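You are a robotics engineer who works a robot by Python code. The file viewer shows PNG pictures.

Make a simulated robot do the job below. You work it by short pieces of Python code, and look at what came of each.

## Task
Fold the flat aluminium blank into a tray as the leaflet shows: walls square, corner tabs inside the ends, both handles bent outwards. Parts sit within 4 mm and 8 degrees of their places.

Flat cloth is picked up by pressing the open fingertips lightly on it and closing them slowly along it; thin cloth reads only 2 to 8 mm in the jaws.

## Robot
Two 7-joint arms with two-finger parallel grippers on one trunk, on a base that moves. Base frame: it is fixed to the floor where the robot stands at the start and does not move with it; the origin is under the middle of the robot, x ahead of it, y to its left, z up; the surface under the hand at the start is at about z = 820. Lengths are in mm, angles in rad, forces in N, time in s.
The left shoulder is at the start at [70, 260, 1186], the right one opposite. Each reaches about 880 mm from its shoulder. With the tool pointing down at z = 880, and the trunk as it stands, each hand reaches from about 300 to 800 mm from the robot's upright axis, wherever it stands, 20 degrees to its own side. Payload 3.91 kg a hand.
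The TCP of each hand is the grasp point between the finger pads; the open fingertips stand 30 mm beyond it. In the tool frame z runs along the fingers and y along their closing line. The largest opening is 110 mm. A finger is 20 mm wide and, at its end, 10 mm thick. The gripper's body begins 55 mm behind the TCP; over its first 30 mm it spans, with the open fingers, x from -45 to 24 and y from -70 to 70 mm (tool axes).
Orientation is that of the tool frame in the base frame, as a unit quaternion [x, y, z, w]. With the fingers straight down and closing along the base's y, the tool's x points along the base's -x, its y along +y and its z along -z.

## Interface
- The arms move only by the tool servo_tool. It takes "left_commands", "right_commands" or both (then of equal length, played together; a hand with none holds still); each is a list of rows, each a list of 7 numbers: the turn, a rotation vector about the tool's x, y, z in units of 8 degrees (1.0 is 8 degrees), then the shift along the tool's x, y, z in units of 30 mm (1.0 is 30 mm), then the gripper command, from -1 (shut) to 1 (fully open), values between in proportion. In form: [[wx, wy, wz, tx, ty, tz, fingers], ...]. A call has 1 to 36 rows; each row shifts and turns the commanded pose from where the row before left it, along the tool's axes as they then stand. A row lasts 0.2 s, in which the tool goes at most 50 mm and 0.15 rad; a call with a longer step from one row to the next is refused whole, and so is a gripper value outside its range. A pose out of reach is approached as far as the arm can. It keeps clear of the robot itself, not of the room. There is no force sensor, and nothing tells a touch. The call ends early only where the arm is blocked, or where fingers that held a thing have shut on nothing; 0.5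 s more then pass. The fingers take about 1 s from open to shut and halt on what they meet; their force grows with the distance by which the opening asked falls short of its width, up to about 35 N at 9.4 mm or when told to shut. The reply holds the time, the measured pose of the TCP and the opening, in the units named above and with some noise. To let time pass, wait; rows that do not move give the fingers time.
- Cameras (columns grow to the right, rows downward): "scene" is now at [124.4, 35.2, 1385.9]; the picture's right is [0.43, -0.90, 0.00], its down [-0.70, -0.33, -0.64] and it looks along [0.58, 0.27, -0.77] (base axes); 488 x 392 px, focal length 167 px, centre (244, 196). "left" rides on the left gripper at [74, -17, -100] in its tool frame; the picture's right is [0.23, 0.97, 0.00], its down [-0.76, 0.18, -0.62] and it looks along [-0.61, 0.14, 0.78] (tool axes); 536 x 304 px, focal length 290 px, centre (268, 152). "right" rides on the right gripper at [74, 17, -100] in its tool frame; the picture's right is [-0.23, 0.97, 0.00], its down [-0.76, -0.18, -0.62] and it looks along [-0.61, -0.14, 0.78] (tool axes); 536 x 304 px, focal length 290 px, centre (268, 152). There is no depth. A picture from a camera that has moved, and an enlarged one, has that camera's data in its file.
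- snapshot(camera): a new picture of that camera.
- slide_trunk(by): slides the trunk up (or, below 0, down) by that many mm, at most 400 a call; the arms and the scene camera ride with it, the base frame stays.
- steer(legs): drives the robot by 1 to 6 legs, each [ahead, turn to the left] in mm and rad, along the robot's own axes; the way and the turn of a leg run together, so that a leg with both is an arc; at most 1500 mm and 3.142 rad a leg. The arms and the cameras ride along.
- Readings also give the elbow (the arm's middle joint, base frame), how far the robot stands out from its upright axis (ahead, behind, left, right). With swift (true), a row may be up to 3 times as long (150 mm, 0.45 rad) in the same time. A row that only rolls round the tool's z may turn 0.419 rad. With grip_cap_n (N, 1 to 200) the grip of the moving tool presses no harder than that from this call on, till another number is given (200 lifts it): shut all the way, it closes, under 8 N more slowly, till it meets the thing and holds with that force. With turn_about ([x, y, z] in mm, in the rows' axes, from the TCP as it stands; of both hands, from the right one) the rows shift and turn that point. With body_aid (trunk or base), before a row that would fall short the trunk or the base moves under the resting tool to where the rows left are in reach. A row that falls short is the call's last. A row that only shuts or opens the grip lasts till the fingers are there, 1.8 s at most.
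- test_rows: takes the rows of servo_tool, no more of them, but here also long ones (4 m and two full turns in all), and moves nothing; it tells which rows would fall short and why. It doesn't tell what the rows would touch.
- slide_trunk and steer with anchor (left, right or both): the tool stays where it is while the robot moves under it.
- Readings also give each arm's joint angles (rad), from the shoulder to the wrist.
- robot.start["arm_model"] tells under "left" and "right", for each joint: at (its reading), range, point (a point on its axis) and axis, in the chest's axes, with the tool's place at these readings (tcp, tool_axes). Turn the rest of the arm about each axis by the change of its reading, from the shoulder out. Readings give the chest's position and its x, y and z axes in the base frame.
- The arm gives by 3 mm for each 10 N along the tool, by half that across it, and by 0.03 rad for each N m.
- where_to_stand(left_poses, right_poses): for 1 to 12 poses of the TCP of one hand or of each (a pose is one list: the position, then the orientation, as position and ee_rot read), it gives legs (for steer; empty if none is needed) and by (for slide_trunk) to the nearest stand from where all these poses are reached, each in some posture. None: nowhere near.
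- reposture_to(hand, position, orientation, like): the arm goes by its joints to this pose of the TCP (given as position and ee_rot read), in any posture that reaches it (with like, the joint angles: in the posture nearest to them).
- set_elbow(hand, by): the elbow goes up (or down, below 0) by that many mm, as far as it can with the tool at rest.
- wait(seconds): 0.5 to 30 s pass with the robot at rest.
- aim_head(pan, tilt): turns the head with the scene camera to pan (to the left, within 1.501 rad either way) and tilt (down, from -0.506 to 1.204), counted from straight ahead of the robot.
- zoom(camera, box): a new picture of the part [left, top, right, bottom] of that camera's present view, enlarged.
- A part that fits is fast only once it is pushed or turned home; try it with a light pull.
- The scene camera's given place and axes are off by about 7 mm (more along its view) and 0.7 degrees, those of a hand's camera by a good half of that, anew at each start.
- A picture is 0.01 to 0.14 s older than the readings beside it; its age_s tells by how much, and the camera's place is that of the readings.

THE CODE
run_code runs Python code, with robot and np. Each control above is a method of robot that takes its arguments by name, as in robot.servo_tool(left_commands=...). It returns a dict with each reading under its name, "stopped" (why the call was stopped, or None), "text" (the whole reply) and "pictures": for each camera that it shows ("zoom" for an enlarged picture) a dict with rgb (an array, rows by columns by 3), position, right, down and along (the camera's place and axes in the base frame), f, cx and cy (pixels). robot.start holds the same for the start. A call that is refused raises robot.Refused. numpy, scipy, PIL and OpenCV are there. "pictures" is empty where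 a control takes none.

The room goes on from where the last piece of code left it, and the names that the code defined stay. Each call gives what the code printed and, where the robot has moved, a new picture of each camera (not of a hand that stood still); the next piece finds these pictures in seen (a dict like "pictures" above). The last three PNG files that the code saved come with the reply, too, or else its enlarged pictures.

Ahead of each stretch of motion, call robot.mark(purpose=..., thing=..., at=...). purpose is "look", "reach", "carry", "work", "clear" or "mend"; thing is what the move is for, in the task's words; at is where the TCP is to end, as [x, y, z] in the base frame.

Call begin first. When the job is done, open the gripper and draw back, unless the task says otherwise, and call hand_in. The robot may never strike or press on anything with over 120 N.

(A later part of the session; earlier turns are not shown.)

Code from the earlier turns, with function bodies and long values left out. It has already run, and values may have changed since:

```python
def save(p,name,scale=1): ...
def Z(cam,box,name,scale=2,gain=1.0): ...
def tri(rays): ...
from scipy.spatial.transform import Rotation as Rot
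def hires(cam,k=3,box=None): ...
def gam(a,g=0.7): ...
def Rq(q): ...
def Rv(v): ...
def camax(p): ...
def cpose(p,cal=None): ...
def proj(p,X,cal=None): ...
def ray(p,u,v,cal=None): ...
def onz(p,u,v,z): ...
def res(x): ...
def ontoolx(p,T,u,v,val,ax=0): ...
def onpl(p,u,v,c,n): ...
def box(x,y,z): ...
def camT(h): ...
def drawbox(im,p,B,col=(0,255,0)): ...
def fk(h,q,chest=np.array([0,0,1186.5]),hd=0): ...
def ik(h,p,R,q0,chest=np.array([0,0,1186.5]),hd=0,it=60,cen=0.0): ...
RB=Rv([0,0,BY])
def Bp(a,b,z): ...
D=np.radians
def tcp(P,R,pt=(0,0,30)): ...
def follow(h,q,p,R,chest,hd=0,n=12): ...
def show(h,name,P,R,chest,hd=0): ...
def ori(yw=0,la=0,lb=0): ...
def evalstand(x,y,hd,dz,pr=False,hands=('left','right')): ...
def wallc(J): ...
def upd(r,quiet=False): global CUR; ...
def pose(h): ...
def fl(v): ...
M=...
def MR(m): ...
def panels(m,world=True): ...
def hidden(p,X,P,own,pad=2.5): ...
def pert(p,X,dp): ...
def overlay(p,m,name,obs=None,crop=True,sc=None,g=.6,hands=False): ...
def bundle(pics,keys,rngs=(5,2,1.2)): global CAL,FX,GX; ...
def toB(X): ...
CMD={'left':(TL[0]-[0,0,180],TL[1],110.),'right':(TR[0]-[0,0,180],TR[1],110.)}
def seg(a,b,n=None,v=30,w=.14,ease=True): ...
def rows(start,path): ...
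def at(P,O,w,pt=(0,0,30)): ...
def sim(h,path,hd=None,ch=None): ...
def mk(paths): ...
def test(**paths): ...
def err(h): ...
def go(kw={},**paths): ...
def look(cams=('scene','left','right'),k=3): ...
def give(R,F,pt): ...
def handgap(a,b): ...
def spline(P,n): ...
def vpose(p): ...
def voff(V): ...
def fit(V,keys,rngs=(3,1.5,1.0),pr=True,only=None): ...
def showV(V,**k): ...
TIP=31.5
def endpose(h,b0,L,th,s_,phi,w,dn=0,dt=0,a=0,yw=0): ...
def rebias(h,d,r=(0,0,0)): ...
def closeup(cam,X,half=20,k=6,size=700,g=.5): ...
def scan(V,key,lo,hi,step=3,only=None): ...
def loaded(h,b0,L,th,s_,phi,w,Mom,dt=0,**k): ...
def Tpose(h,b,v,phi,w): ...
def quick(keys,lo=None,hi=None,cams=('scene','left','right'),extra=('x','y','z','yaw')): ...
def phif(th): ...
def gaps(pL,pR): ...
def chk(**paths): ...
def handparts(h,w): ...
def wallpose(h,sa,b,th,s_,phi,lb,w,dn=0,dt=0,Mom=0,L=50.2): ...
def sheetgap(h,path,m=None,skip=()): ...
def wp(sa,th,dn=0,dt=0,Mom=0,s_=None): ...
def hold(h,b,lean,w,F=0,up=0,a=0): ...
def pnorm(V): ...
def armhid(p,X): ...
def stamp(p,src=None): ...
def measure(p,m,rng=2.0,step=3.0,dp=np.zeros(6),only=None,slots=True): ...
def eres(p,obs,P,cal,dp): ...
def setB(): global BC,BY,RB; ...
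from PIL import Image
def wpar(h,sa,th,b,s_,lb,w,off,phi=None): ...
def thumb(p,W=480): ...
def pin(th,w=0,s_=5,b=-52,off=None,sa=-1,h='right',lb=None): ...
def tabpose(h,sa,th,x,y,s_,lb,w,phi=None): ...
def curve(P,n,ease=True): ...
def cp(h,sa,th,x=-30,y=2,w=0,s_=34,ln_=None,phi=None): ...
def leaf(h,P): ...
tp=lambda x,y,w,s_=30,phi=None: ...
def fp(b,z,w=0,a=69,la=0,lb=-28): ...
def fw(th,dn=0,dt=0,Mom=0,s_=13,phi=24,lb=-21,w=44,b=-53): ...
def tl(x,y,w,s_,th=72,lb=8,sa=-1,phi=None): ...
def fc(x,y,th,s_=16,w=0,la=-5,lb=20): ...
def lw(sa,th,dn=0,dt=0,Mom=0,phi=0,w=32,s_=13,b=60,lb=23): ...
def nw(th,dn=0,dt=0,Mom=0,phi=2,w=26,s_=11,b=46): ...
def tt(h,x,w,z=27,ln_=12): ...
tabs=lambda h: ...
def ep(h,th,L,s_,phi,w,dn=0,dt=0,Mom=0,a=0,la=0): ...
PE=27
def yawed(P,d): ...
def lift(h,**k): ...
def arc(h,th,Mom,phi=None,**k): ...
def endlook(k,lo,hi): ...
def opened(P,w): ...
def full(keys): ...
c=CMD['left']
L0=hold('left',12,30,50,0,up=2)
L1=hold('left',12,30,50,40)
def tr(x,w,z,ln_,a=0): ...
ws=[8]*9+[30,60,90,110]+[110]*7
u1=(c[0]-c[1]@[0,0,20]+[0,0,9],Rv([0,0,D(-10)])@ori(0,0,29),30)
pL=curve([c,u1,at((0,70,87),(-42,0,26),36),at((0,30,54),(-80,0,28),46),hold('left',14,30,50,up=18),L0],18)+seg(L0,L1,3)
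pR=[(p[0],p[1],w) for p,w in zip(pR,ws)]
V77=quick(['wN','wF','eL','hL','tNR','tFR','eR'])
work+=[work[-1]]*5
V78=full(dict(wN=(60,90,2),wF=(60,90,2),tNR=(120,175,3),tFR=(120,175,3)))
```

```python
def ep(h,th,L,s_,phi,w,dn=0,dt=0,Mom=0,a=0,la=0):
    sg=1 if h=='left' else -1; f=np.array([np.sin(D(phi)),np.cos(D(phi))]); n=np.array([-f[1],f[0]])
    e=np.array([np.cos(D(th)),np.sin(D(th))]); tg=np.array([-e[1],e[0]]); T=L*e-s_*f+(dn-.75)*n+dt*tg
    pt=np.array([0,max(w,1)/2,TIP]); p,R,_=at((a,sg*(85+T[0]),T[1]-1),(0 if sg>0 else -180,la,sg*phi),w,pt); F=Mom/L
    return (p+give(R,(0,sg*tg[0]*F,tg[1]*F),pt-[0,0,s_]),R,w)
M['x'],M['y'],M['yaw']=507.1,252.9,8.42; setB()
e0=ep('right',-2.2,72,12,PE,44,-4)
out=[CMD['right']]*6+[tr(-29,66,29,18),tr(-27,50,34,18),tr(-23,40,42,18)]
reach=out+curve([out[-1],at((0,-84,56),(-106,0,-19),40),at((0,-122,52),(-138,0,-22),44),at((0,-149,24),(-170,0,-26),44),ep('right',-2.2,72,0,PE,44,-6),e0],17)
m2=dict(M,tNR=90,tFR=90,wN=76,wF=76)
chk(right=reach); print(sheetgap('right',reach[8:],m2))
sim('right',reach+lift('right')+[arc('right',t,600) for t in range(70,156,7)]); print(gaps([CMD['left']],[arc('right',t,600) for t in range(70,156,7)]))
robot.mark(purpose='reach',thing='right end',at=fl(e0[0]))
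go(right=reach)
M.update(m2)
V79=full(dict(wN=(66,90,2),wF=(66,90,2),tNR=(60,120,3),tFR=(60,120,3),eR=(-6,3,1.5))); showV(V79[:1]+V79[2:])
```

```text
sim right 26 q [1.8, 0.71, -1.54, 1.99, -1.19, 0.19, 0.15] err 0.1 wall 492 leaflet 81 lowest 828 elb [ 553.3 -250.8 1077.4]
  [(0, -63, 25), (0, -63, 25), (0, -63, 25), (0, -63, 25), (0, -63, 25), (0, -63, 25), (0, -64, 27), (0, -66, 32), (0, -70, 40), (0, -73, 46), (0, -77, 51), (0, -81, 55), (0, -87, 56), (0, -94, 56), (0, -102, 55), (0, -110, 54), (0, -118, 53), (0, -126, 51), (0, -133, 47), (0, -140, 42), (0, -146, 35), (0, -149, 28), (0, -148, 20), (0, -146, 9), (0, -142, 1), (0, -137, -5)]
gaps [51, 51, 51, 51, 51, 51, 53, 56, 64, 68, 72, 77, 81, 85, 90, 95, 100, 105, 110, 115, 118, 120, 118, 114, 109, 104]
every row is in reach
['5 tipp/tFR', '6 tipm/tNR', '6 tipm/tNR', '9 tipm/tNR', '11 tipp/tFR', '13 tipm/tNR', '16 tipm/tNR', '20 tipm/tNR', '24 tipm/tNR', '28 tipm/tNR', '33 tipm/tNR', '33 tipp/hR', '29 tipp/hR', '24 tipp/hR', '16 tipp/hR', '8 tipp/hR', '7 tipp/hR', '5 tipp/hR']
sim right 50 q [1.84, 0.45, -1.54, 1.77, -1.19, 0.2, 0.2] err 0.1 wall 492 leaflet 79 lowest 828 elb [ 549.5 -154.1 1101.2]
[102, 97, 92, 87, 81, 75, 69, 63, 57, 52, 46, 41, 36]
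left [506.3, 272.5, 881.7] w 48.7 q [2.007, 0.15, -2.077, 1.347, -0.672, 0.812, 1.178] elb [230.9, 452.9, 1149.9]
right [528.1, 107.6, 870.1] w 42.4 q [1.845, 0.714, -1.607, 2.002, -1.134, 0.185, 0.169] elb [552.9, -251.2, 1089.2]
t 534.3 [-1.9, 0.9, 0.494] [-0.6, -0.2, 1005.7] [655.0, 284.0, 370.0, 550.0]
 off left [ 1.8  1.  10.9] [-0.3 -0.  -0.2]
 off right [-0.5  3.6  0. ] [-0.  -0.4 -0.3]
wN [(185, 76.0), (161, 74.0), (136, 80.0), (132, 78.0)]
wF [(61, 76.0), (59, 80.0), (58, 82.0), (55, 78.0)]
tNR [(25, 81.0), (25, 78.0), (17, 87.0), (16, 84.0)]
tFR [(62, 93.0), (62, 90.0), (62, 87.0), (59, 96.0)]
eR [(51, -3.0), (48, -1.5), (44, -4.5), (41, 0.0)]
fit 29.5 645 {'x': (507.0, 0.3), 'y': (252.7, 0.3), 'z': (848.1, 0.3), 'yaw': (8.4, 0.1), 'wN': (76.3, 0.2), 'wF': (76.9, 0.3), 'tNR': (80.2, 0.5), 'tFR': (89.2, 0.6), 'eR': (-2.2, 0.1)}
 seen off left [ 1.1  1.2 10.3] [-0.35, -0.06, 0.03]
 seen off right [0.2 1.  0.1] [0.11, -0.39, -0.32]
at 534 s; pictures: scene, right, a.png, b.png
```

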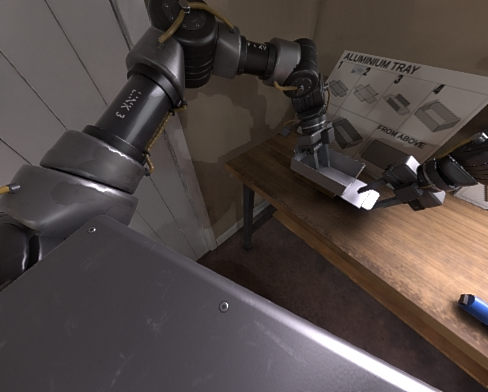

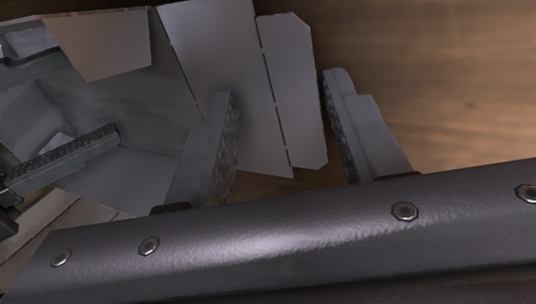

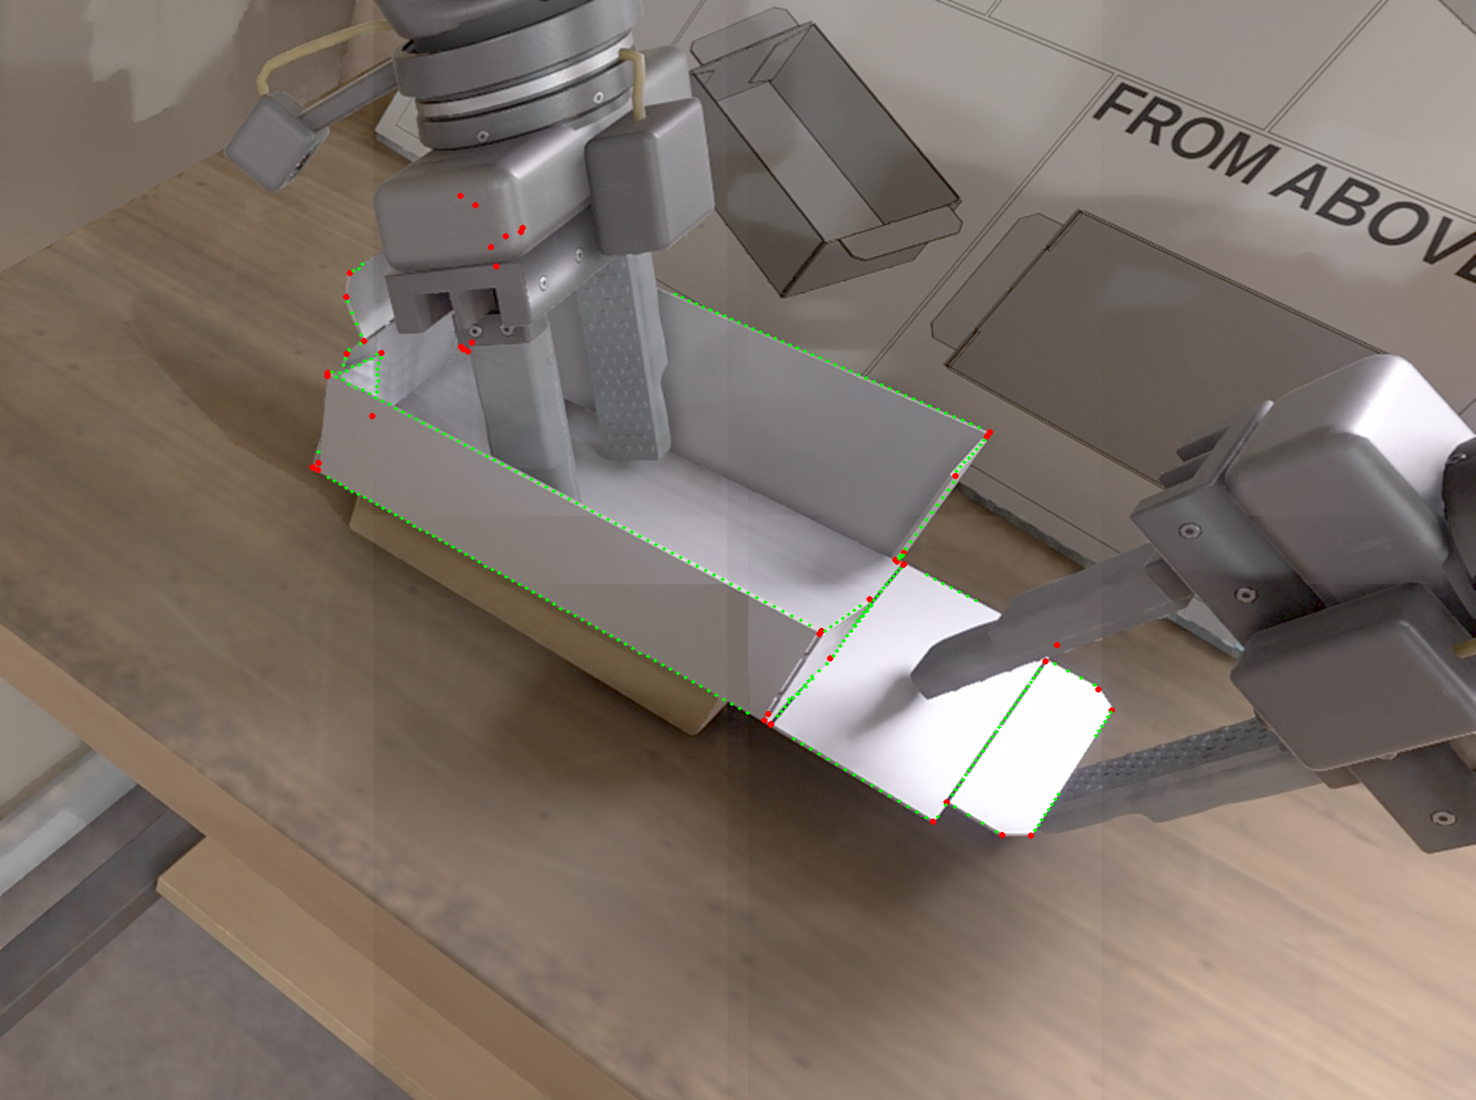

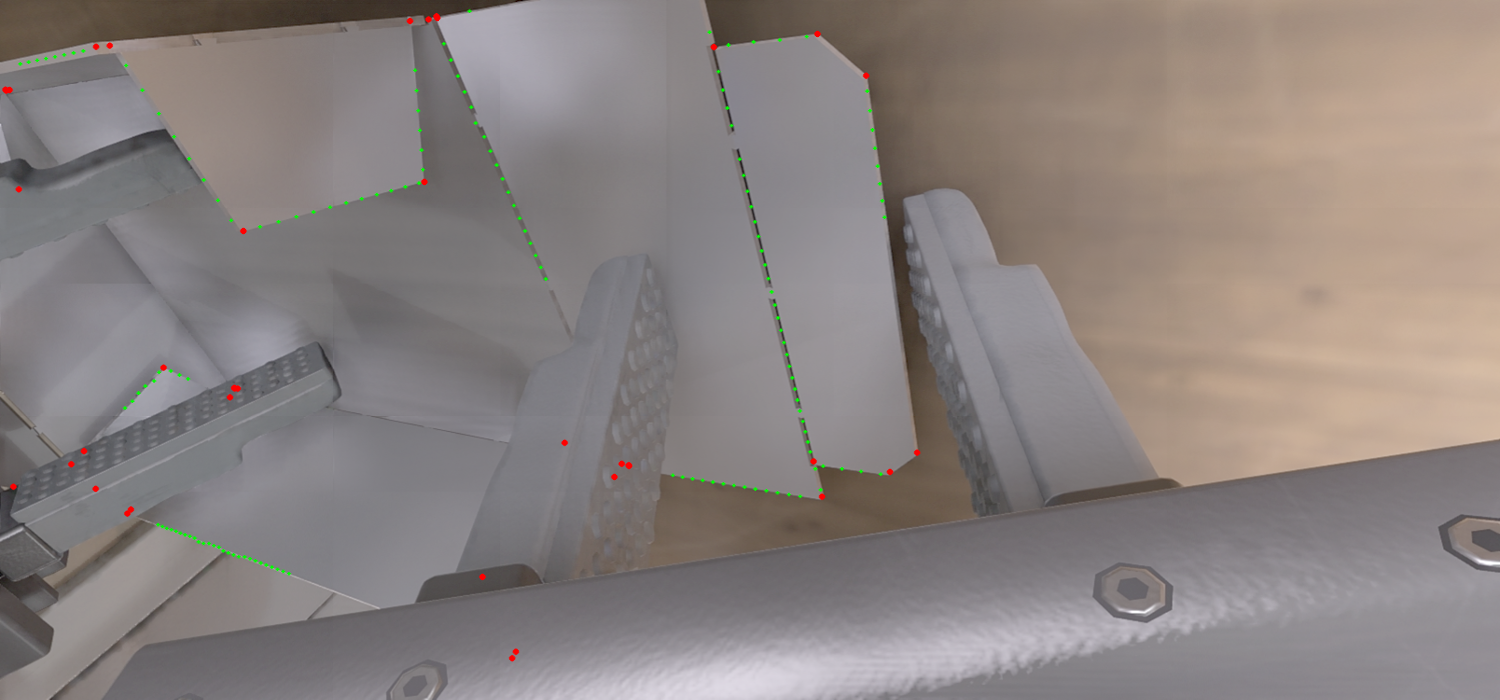

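```python
p=lift('right'); chk(right=p)
robot.mark(purpose='work',thing='right end',at=fl(arc('right',152,700)[0]))
go(right=p)
M['eR']=63
V80=quick(['eR'],50,75); fit(V80,['x','y','z','yaw','eR','hR'],rngs=(2,1))
if 59<M['eR']<67 and abs(M['hR'])<6:
    p=[arc('right',t,m) for t,m in ((69,300),(78,350),(87,400),(95,500),(102,600),(110,700),(118,700),(126,700),(134,700),(141,700),(146,700))]
    assert chk(right=p)>20
    go(right=p)
    M.update(tNR=166,tFR=166,wN=68,wF=68)
    V81=endlook('R',135,156); showV(V81[2:])
    Image.fromarray(closeup('right',Bp(50,-66,10),20)[:400]).save('b.png')
```

```text
sim right 11 q [1.94, 0.62, -1.57, 1.91, -1.18, 0.29, 0.2] err 0.0 wall 570 leaflet 79 lowest 832 elb [ 544.7 -224.1 1121.8]
  [(0, -132, -1), (0, -132, 7), (0, -132, 16), (0, -131, 24), (0, -128, 33), (0, -123, 40), (0, -116, 45), (0, -111, 47), (0, -109, 47), (0, -108, 47), (0, -108, 47)]
gaps [99, 99, 102, 105, 107, 107, 105, 103, 102, 103, 103]
every row is in reach
left [506.3, 272.5, 881.7] w 48.7 q [2.007, 0.15, -2.079, 1.347, -0.674, 0.813, 1.178] elb [230.9, 452.9, 1149.9]
right [526.0, 131.8, 921.5] w 0.0 q [1.929, 0.625, -1.564, 1.904, -1.197, 0.291, 0.199] elb [544.4, -224.4, 1122.5]
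t 537.1 [-1.9, 0.9, 0.494] [-0.6, -0.5, 1005.7] [655.0, 284.0, 369.0, 520.0]
 off left [ 1.8  1.  10.9] [-0.2 -0.  -0.2]
 off right [ 1.  -0.5 -0.4] [-0.2 -0.   0.1]
eR [(37, 65.0), (30, 68.0), (25, 71.0), (25, 62.0)]
fit 37.0 508 {'x': (506.7, 0.3), 'y': (252.8, 0.3), 'z': (848.1, 0.3), 'yaw': (8.4, 0.1), 'eR': (62.1, 0.2)}
 seen off left [ 0.9  1.2 10.4] [-0.32, -0.04, 0.03]
 seen off right [ 1.1 -1.6  0.2] [-0.26, 0.13, -0.12]
fit 33.6 507 {'x': (506.8, 0.3), 'y': (252.8, 0.3), 'z': (848.1, 0.3), 'yaw': (8.4, 0.1), 'eR': (61.7, 0.2), 'hR': (-2.0, 0.6)}
 seen off left [ 0.9  1.2 10.4] [-0.32, -0.04, 0.04]
 seen off right [ 1.1 -1.4  0.2] [-0.29, 0.13, -0.13]
sim right 11 q [1.88, 0.45, -1.59, 1.78, -1.15, 0.22, 0.22] err 0.1 wall 504 leaflet 110 lowest 869 elb [ 546.5 -158.7 1113. ]
  [(0, -103, 48), (0, -95, 50), (0, -87, 51), (0, -80, 51), (0, -73, 49), (0, -66, 46), (0, -60, 43), (0, -54, 39), (0, -49, 34), (0, -45, 29), (0, -43, 26)]
gaps [99, 93, 86, 79, 73, 66, 59, 52, 45, 40, 36]
every row is in reach
left [506.3, 272.5, 881.7] w 48.7 q [2.009, 0.148, -2.08, 1.344, -0.674, 0.815, 1.176] elb [230.9, 452.9, 1149.9]
right [515.2, 197.9, 904.5] w 0.0 q [1.894, 0.457, -1.597, 1.777, -1.15, 0.237, 0.22] elb [548.1, -157.1, 1116.0]
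t 539.8 [-1.9, 0.9, 0.494] [-1.2, -0.9, 1006.6] [655.0, 284.0, 369.0, 461.0]
 off left [ 1.8  1.  10.9] [-0.2 -0.  -0. ]
 off right [-0.   0.6  3.3] [-0.2 -0.1  0. ]
[(119, 147.0), (118, 148.5), (115, 145.5), (114, 150.0)]
wN [(164, 62.0), (151, 64.0), (128, 72.0), (126, 66.0)]
wF [(41, 62.0), (41, 60.0), (41, 58.0), (39, 70.0)]
fit 29.7 460 {'x': (506.9, 0.4), 'y': (253.2, 0.3), 'z': (848.0, 0.3), 'yaw': (8.4, 0.1), 'wN': (62.5, 0.2), 'wF': (63.0, 0.5), 'tNR': (166.4, 1.0), 'tFR': (162.8, 2.4), 'eR': (147.7, 0.5), 'hR': (84.8, 0.9)}
 seen off left [ 1.5  1.9 10.4] [-0.25, -0.02, 0.02]
 seen off right [ 1.3 -1.2  3.3] [-0.36, 0.04, -0.06]
at 540 s; pictures: scene, right, a.png, b.png
```

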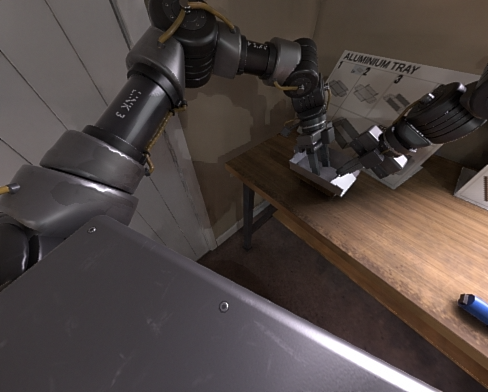

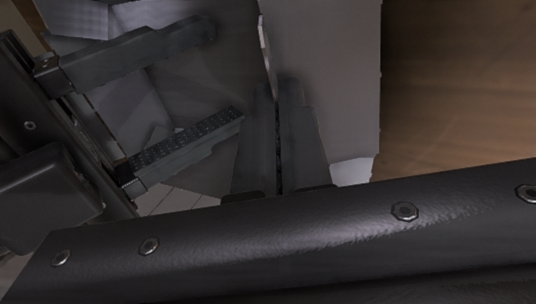

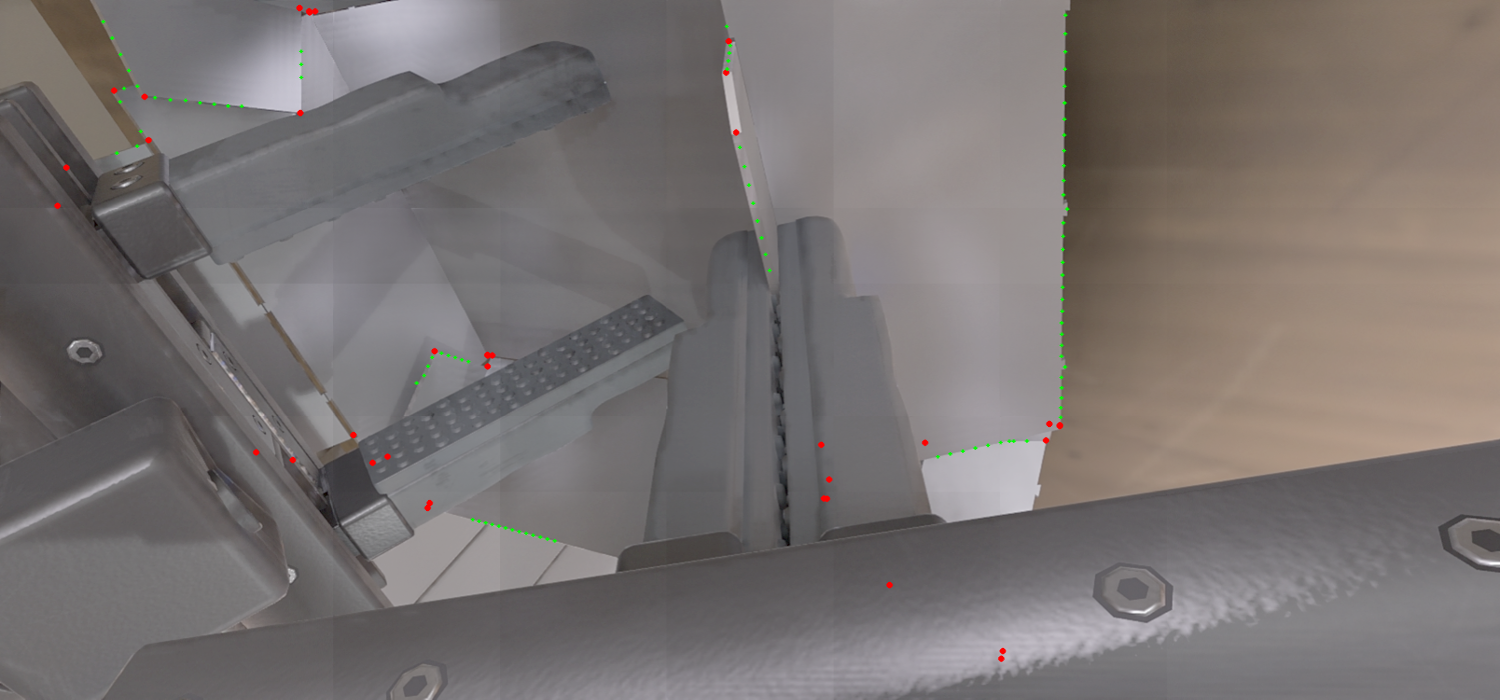

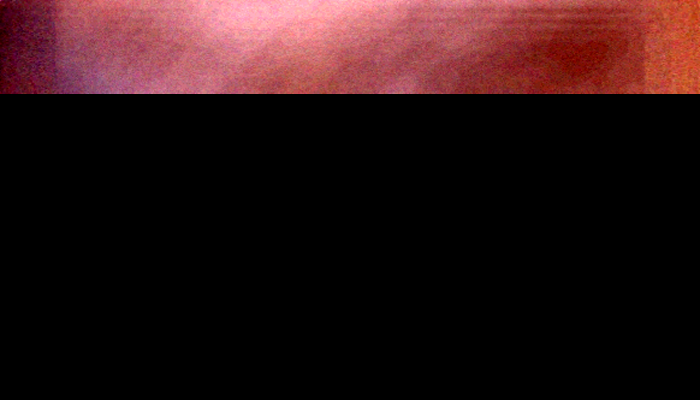

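```python
go(right=[arc('right',t,700) for t in (149.5,152)])
V82=endlook('R',147,158)
for k in range(3):
    if M['eR']>155.3: break
    upd(robot.wait(seconds=(2,4,6)[k]),True); V82=endlook('R',147,159); print(err('right'))
showV(V82[2:]); Image.fromarray(closeup('right',Bp(-50,-70,10),20)).save('b.png')
```

```text
left [506.3, 272.5, 881.7] w 48.7 q [2.007, 0.148, -2.08, 1.344, -0.674, 0.815, 1.176] elb [230.9, 452.9, 1149.9]
right [514.9, 200.1, 899.5] w 0.0 q [1.885, 0.452, -1.6, 1.773, -1.145, 0.227, 0.218] elb [548.1, -153.2, 1112.6]
t 540.8 [-1.9, 0.9, 0.494] [-1.3, -0.9, 1006.6] [655.0, 284.0, 368.0, 459.0]
 off left [ 1.8  1.  10.9] [-0.2 -0.  -0. ]
 off right [-0.   0.3  3. ] [-0.2 -0.1  0. ]
[(117, 154.5), (117, 153.0), (116, 156.0), (115, 151.5)]
wN [(163, 62.0), (145, 64.0), (124, 68.0), (122, 66.0)]
wF [(42, 58.0), (41, 60.0), (40, 62.0), (39, 70.0)]
fit 29.9 456 {'x': (506.8, 0.4), 'y': (253.2, 0.3), 'z': (848.0, 0.3), 'yaw': (8.4, 0.1), 'wN': (62.5, 0.2), 'wF': (62.8, 0.5), 'tNR': (170.3, 1.4), 'tFR': (155.2, 1.0), 'eR': (154.0, 0.6), 'hR': (91.2, 0.9)}
 seen off left [ 1.4  1.9 10.3] [-0.25, -0.03, 0.01]
 seen off right [ 1.3 -1.   3.1] [-0.33, 0.07, -0.04]
[(117, 156.0), (117, 154.5), (117, 153.0), (116, 151.5)]
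wN [(163, 62.0), (147, 64.0), (123, 68.0), (123, 66.0)]
wF [(42, 58.0), (41, 60.0), (40, 62.0), (39, 70.0)]
fit 29.3 455 {'x': (506.8, 0.4), 'y': (253.2, 0.3), 'z': (848.0, 0.3), 'yaw': (8.4, 0.1), 'wN': (62.5, 0.2), 'wF': (62.8, 0.5), 'tNR': (170.6, 1.2), 'tFR': (151.8, 0.9), 'eR': (154.6, 0.7), 'hR': (91.7, 0.9)}
 seen off left [ 1.3  1.9 10.3] [-0.24, -0.04, -0.0]
 seen off right [ 1.2 -0.7  2.5] [-0.38, 0.07, -0.06]
(array([0. , 0.5, 2.6]), array([-0.3, -0.1,  0. ]))
[(117, 156.0), (117, 154.5), (117, 153.0), (116, 157.5)]
wN [(164, 62.0), (142, 64.0), (125, 68.0), (122, 66.0)]
wF [(42, 58.0), (41, 60.0), (40, 62.0), (39, 70.0)]
fit 29.6 453 {'x': (506.8, 0.4), 'y': (253.2, 0.3), 'z': (848.0, 0.3), 'yaw': (8.4, 0.1), 'wN': (62.5, 0.2), 'wF': (62.8, 0.5), 'tNR': (170.6, 1.6), 'tFR': (155.0, 1.0), 'eR': (154.8, 0.7), 'hR': (92.0, 0.9)}
 seen off left [ 1.3  1.9 10.3] [-0.25, -0.04, -0.01]
 seen off right [ 1.2 -0.6  2.3] [-0.38, 0.07, -0.07]
(array([-0.1,  0.6,  2.5]), array([-0.3, -0.1,  0. ]))
[(116, 156.0), (116, 154.5), (116, 153.0), (115, 151.5)]
wN [(164, 62.0), (144, 64.0), (125, 68.0), (119, 66.0)]
wF [(42, 58.0), (41, 60.0), (40, 70.0), (40, 68.0)]
fit 27.6 458 {'x': (507.1, 0.4), 'y': (253.5, 0.3), 'z': (847.8, 0.3), 'yaw': (8.3, 0.1), 'wN': (62.5, 0.2), 'wF': (62.7, 0.5), 'tNR': (170.6, 1.2), 'tFR': (154.9, 1.0), 'eR': (155.0, 0.7), 'hR': (92.4, 1.0)}
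 seen off left [ 1.6  2.  10.2] [-0.26, -0.05, -0.02]
 seen off right [ 1.4 -0.4  2.1] [-0.37, -0.03, -0.14]
(array([-0.4,  0.8,  1.4]), array([-0.3, -0.1, -0.1]))
at 553 s; pictures: scene, right, a.png, b.png
```

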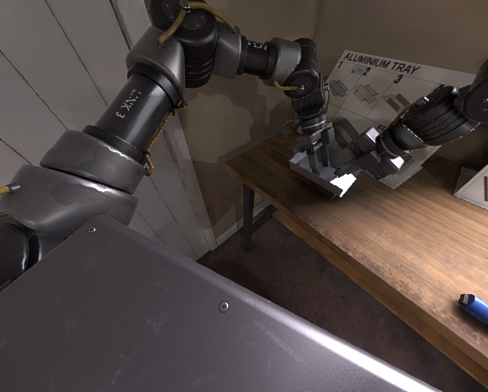

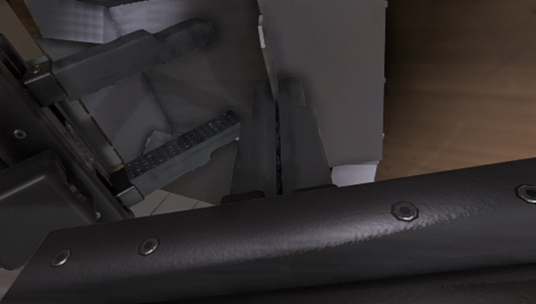

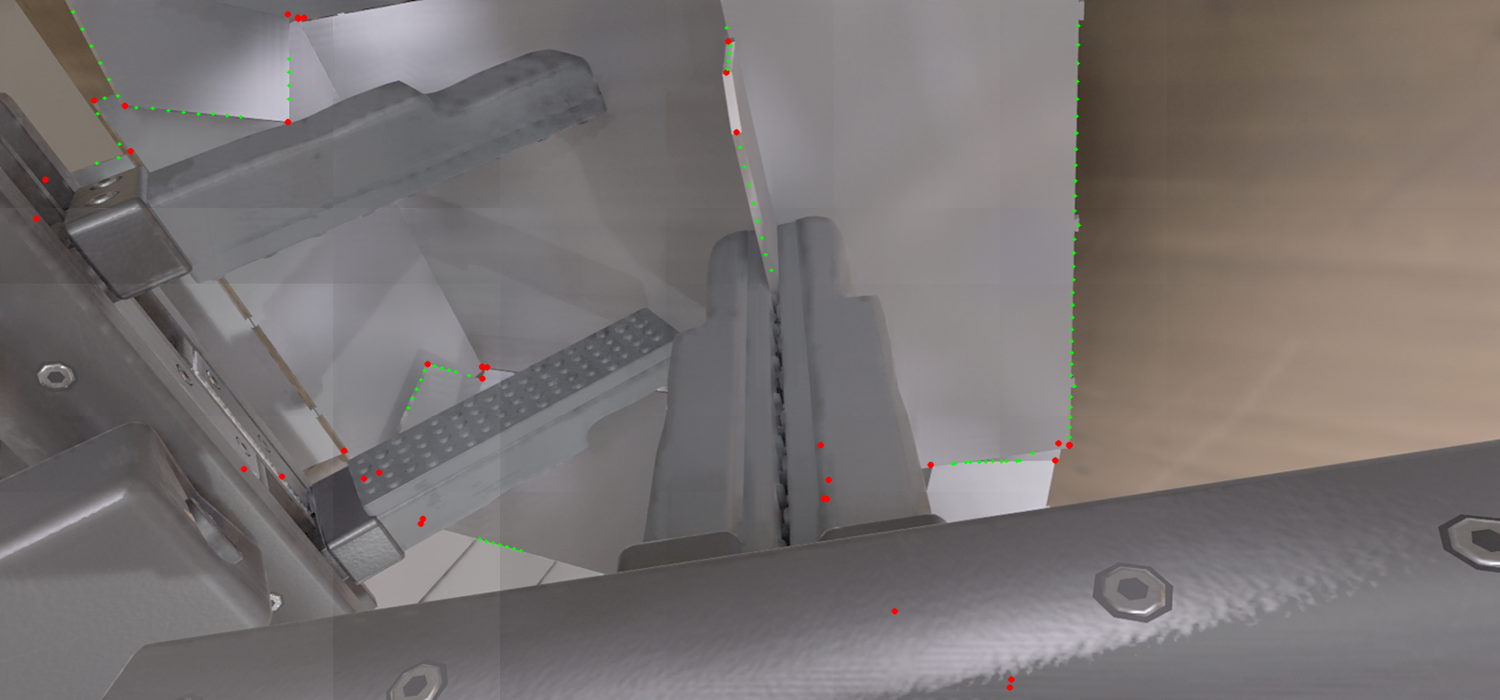

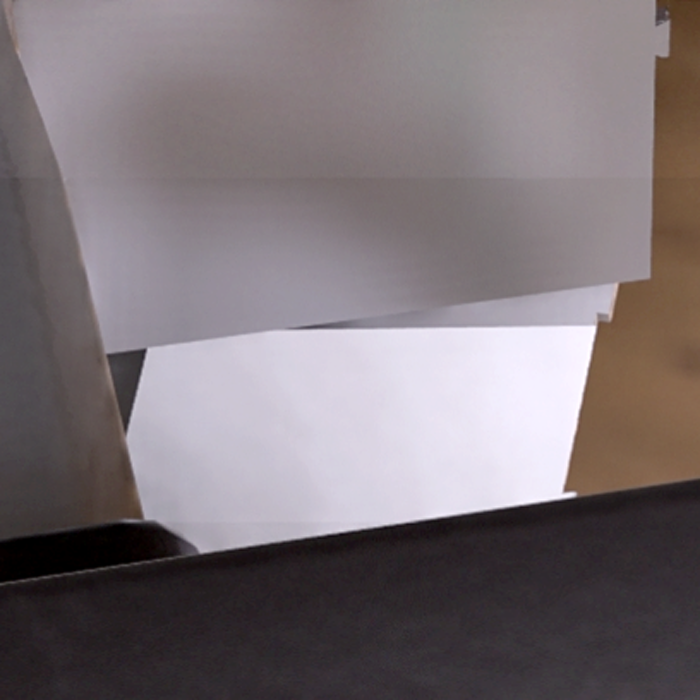

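```python
p=[arc('right',t,m,phi) for t,m,phi in ((150,500,27),(144,350,27),(136,200,27),(127,150,29),(118,150,32),(110,120,35),(103,80,38),(98,30,39))]
q=arc('right',96,0,39); q=(q[0]-q[1]@[0,0,6],q[1],30)
p+=[opened(p[-1],14),q,q]
chk(right=p); go(right=p)
M.update(eR=92,hR=47,tNR=102,tFR=102,wN=76,wF=76)
V83=full(dict(wN=(64,90,2),wF=(64,90,2),eR=(80,104,2),hR=(25,65,3),tNR=(80,130,3),tFR=(80,130,3))); showV(V83[:1]+V83[2:])
```

```text
sim right 11 q [1.84, 0.7, -1.51, 1.96, -1.02, 0.21, 0.19] err 0.0 wall 503 leaflet 100 lowest 867 elb [ 549.8 -250.  1091.3]
  [(0, -41, 24), (0, -45, 29), (0, -50, 35), (0, -56, 41), (0, -62, 45), (0, -69, 48), (0, -75, 50), (0, -80, 51), (0, -80, 51), (0, -85, 56), (0, -85, 56)]
gaps [34, 39, 46, 54, 63, 70, 77, 81, 79, 83, 83]
every row is in reach
left [506.2, 272.5, 881.7] w 48.7 q [2.007, 0.148, -2.079, 1.344, -0.674, 0.815, 1.176] elb [230.9, 452.9, 1149.9]
right [521.4, 152.1, 927.9] w 30.1 q [1.836, 0.705, -1.496, 1.965, -1.026, 0.199, 0.199] elb [551.3, -247.4, 1089.0]
t 555.5 [-1.9, 0.9, 0.494] [-2.1, -0.6, 1006.1] [655.0, 284.0, 369.0, 548.0]
 off left [ 1.7  1.  10.9] [-0.3 -0.  -0.2]
 off right [-0.6  2.3  0.4] [ 0.1 -0.3  0.1]
wN [(180, 76.0), (144, 78.0), (132, 74.0), (119, 72.0)]
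wF [(48, 70.0), (45, 76.0), (45, 72.0), (44, 78.0)]
eR [(72, 92.0), (71, 94.0), (62, 90.0), (61, 96.0)]
hR [(60, 46.0), (59, 43.0), (57, 49.0), (22, 52.0)]
tNR [(22, 92.0), (22, 80.0), (18, 95.0), (17, 101.0)]
tFR [(13, 98.0), (11, 101.0), (10, 95.0), (9, 107.0)]
fit 29.9 478 {'x': (506.9, 0.4), 'y': (253.1, 0.3), 'z': (848.3, 0.3), 'yaw': (8.5, 0.1), 'wN': (75.7, 0.2), 'wF': (79.3, 0.6), 'eR': (93.1, 0.3), 'hR': (48.9, 0.9), 'tNR': (96.2, 0.6), 'tFR': (98.2, 0.7)}
 seen off left [ 0.6  0.5 10.4] [-0.39, -0.05, -0.05]
 seen off right [0.  0.7 0.3] [0.11, -0.2, -0.05]
at 556 s; pictures: scene, right, a.png, b.png
```

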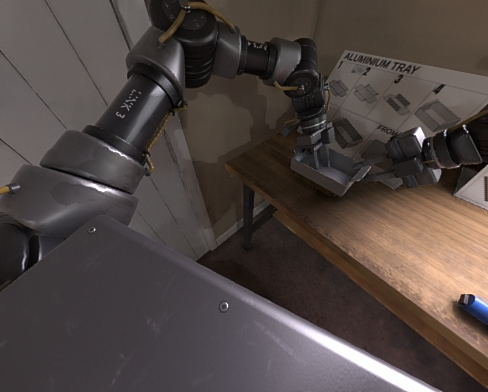

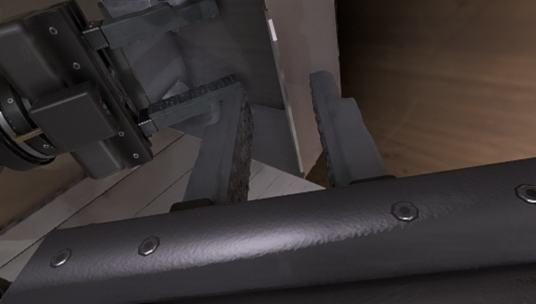

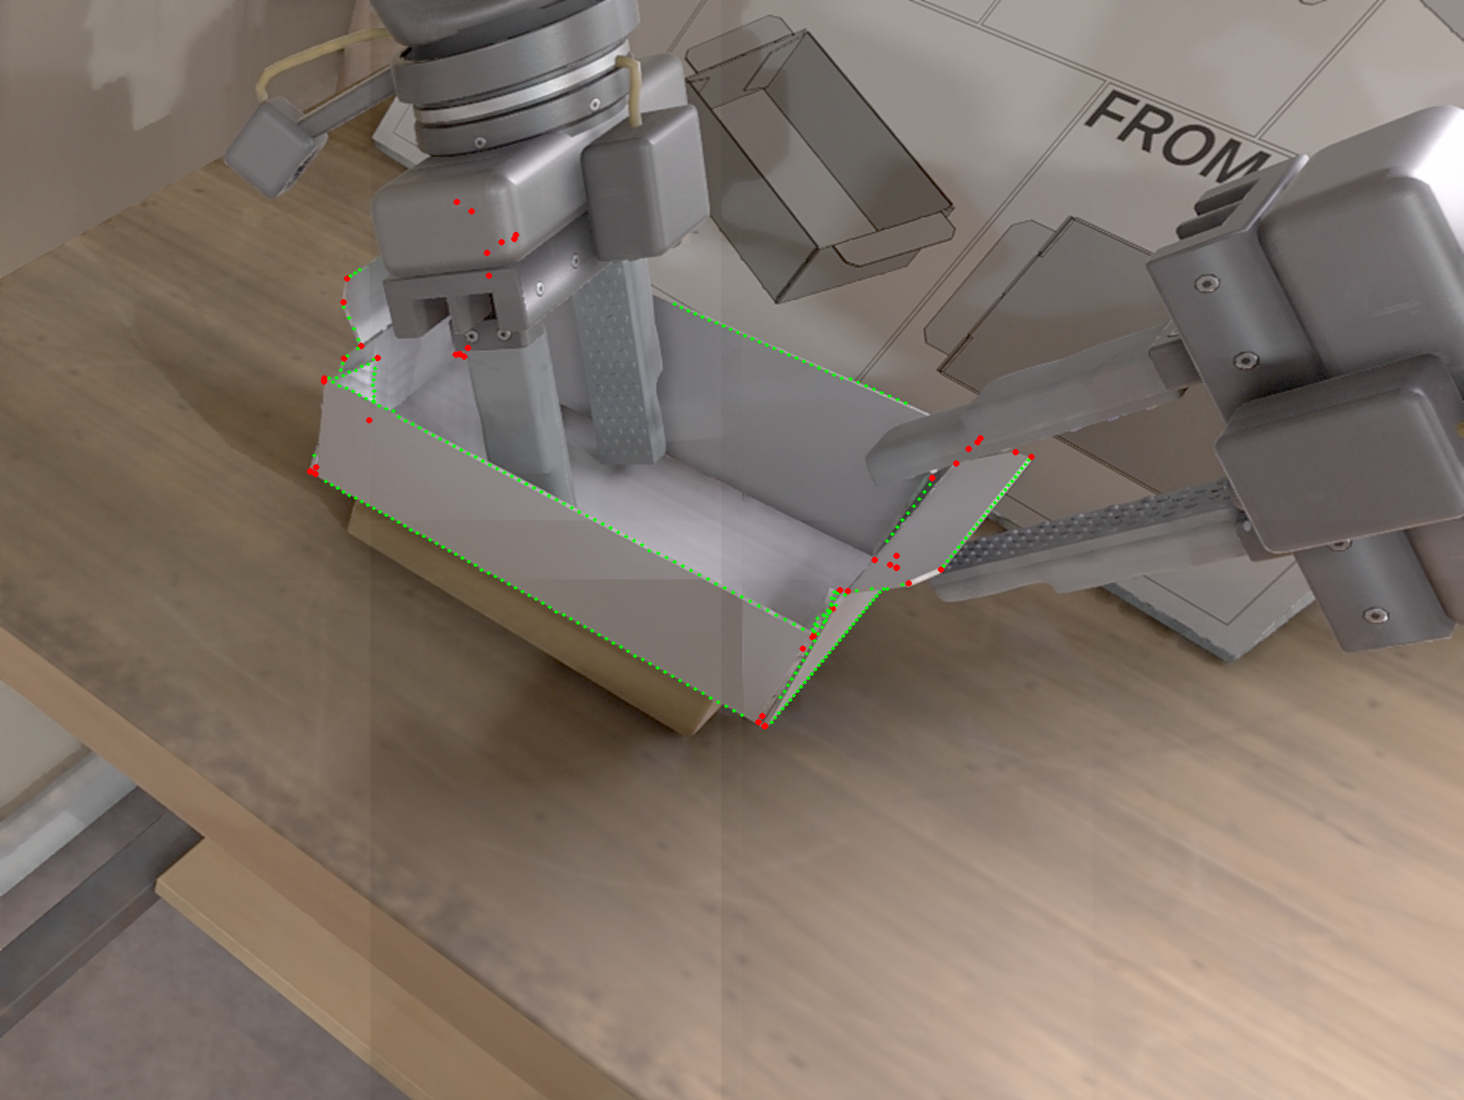

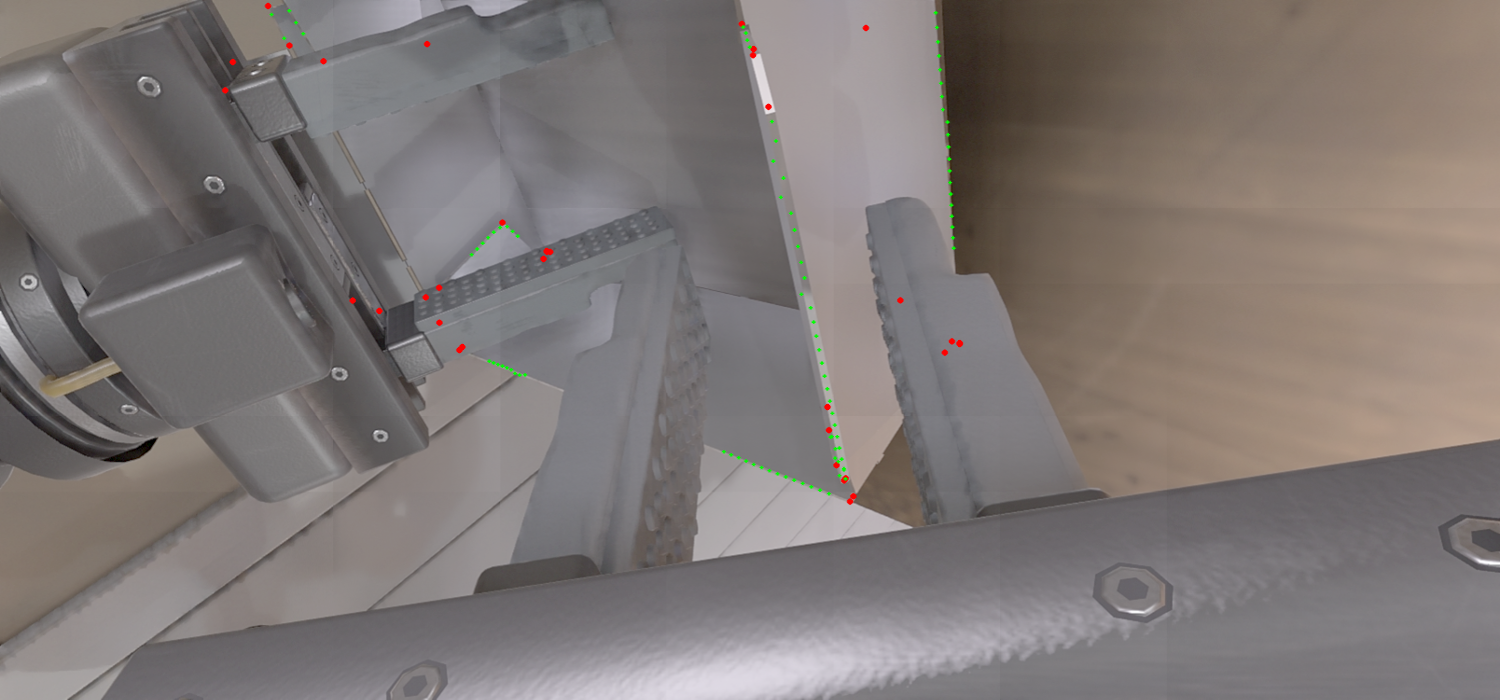

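```python
M['x'],M['y'],M['yaw']=507.0,253.0,8.42; setB(); M.update(wF=76.5,tNR=102,tFR=102)
def rw(sa,th,dn=0,dt=0,s_=11,w=40,Mom=0,lb=-20): return wallpose('right',sa,-42,th,s_,0,lb,w,dn,dt,Mom)
c=CMD['right']; u1=(c[0]-c[1]@[0,0,17]+[0,0,11],Rv([0,0,D(10)])@ori(-180,0,-34),30)
reach=curve([c,u1,at((14,-74,86),(-138,0,-26),34),rw(1,76,-5,s_=-16),rw(1,76,-6,s_=0),rw(1,76,-4)],19)
work=[rw(1,t,dt=.5,Mom=100) for t in (79,84,87.5,89)]
chk(right=reach+work); print(sheetgap('right',reach))
def tb(h,b,z=26,w=56,ln_=0): return at((0,b if h=='left' else -b,z),(-90,0,ln_ if h=='left' else -ln_),w,(10 if h=='left' else -10,0,TIP))
print(gaps([pose('left')+(49,)],[tb('right',b,z,ln_=l) for b,z,l in ((70,50,6),(72,26,3),(82,26,0),(82,26,1))]))
```

```text
sim right 23 q [2.06, 0.31, -1.85, 1.55, -1.08, 0.44, -1.42] err 0.0 wall 468 leaflet 95 lowest 886 elb [ 515.2 -116.4 1171.1]
  [(-1, -91, 64), (-2, -96, 73), (-3, -98, 78), (-2, -98, 81), (0, -95, 83), (4, -90, 84), (8, -83, 85), (12, -77, 86), (16, -71, 86), (21, -64, 85), (27, -56, 84), (33, -49, 82), (38, -42, 79), (43, -37, 76), (46, -34, 72), (48, -33, 69), (49, -33, 60), (49, -33, 50), (47, -33, 42), (40, -33, 43), (35, -33, 43), (32, -33, 43), (31, -33, 43)]
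Traceback (most recent call last):
  File "code123", line 6, in <module>
    chk(right=reach+work); print(sheetgap('right',reach))
    ~~~^^^^^^^^^^^^^^^^^^
  File "code41", line 6, in chk
    rw=np.array(rows(CMD[h],v)); assert np.linalg.norm(rw[:,3:6],axis=1).max()*30<49 and np.linalg.norm(rw[:,:3],axis=1).max()*D(8)<.149,'step'
                                        ^^^^^^^^^^^^^^^^^^^^^^^^^^^^^^^^^^^^^^^^^^^^^^^^^^^^^^^^^^^^^^^^^^^^^^^^^^^^^^^^^^^^^^^^^^^^^^^^
AssertionError: step
at 556 s; pictures: none, as the robot has not moved
```

```python
def curve(P,n=None,ease=True,v=20,wmax=.142):
    from scipy.interpolate import PchipInterpolator
    X=np.array([np.r_[p[0],Rot.from_matrix(p[1]@P[0][1].T).as_rotvec(),p[2]] for p in P])
    met=lambda X: np.r_[0,np.cumsum(np.maximum(1e-6,np.maximum(np.linalg.norm(np.diff(X[:,:3],axis=0),axis=1)/v,np.linalg.norm(np.diff(X[:,3:6],axis=0),axis=1)/wmax)))]
    d=met(X); f=PchipInterpolator(d,X); u=np.linspace(0,d[-1],400); s=met(f(u))
    n=max(n or 0,int(np.ceil(s[-1]*(1.15 if ease else 1))))
    ts=np.linspace(0,1,n+1)[1:]
    if ease: ts=.7*ts+.3*(3*ts**2-2*ts**3)
    return [(y[:3],Rv(y[3:6])@P[0][1],y[6]) for y in f(np.interp(ts*s[-1],s,u))]
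reach=curve([c,u1,at((14,-74,86),(-138,0,-26),34),yawed(rw(1,76,-5,s_=-16),-7),rw(1,76,-6,s_=0),rw(1,76,-4)],16)
chk(right=reach+work); print(sheetgap('right',reach))
def tb(h,b,z=26,w=56,ln_=0): return at((0,b if h=='left' else -b,z),(-90,0,ln_ if h=='left' else -ln_),w,(10 if h=='left' else -10,0,TIP))
print(gaps([pose('left')+(49,)],[tb('right',b,z,ln_=l) for b,z,l in ((70,50,6),(72,26,3),(82,26,0),(82,26,1))]))
```

```text
sim right 20 q [2.06, 0.31, -1.85, 1.55, -1.08, 0.44, -1.42] err 0.0 wall 467 leaflet 95 lowest 886 elb [ 515.1 -116.4 1171.2]
  [(-1, -91, 65), (-3, -98, 76), (-2, -98, 80), (0, -95, 83), (3, -90, 84), (8, -84, 86), (12, -77, 86), (17, -70, 86), (23, -62, 85), (31, -52, 83), (38, -44, 80), (44, -37, 76), (48, -34, 72), (49, -33, 65), (49, -33, 53), (47, -33, 42), (40, -33, 43), (35, -33, 43), (32, -33, 43), (31, -33, 43)]
gaps [92, 93, 92, 88, 82, 76, 69, 64, 57, 52, 47, 44, 44, 42, 38, 33, 34, 35, 36, 35]
every row is in reach
['9 tipp/hR', '10 tipp/hR', '11 tipp/hR', '11 tipp/hR', '11 tipp/hR', '10 tipp/hR', '8 tipp/hR', '10 tipp/hR', '16 tipp/hR', '25 tipp/eR', '23 tipp/wF', '22 tipp/wF', '19 tipp/wF', '14 tipp/wF', '7 tipp/wF', '5 tipp/wF']
[38, 16, 15, 18]
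at 556 s; pictures: scene
```

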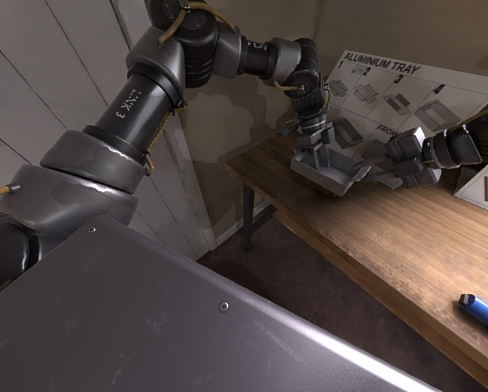

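```python
robot.mark(purpose='reach',thing='far long wall',at=fl(reach[-1][0]))
go(right=reach)
robot.mark(purpose='work',thing='far long wall',at=fl(work[-1][0]))
go(right=work)
M['wF']=89
V84=full(dict(wF=(80,98,1.5),eR=(84,96,1.5),eL=(84,96,1.5),tFR=(85,120,3))); showV(V84[:1]+V84[2:])
```

```text
left [506.3, 272.4, 881.7] w 48.7 q [2.005, 0.148, -2.079, 1.346, -0.672, 0.812, 1.176] elb [229.6, 454.5, 1152.8]
right [559.7, 218.7, 919.9] w 39.9 q [2.044, 0.307, -1.859, 1.496, -1.08, 0.45, -1.471] elb [521.5, -112.5, 1165.3]
t 559.3 [-1.9, 0.9, 0.494] [-1.2, -1.2, 1006.2] [655.0, 284.0, 369.0, 421.0]
 off left [ 1.8  0.9 10.9] [-0.4  0.1 -0.1]
 off right [0.2 1.7 1.3] [ 0.2 -0.4  0.1]
left [506.3, 272.4, 881.7] w 48.7 q [2.005, 0.148, -2.079, 1.346, -0.672, 0.812, 1.176] elb [229.6, 454.5, 1152.8]
right [543.2, 216.3, 921.0] w 40.0 q [2.047, 0.318, -1.833, 1.56, -1.086, 0.424, -1.417] elb [518.0, -112.7, 1168.6]
t 560.4 [-1.9, 0.9, 0.494] [-1.2, -1.2, 1006.2] [655.0, 284.0, 369.0, 422.0]
 off left [ 1.8  0.9 10.9] [-0.4  0.1 -0.1]
 off right [-0.4  1.8  0.8] [ 0.2 -0.3  0. ]
wF [(56, 93.5), (51, 92.0), (43, 90.5), (43, 89.0)]
eR [(56, 91.5), (52, 93.0), (50, 94.5), (49, 96.0)]
eL [(11, 84.0), (9, 90.0), (8, 91.5), (7, 88.5)]
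tFR [(27, 103.0), (26, 109.0), (24, 112.0), (24, 106.0)]
fit 34.2 434 {'x': (508.0, 0.4), 'y': (252.6, 0.3), 'z': (847.9, 0.4), 'yaw': (8.3, 0.1), 'wF': (91.0, 0.3), 'eR': (91.4, 0.2), 'eL': (86.3, 0.5), 'tFR': (100.7, 0.7)}
 seen off left [ 1.6 -0.1 10.1] [-0.42, -0.03, 0.03]
 seen off right [-0.6  1.2 -0.8] [0.23, -0.32, -0.18]
at 560 s; pictures: scene, right, a.png, b.png
```

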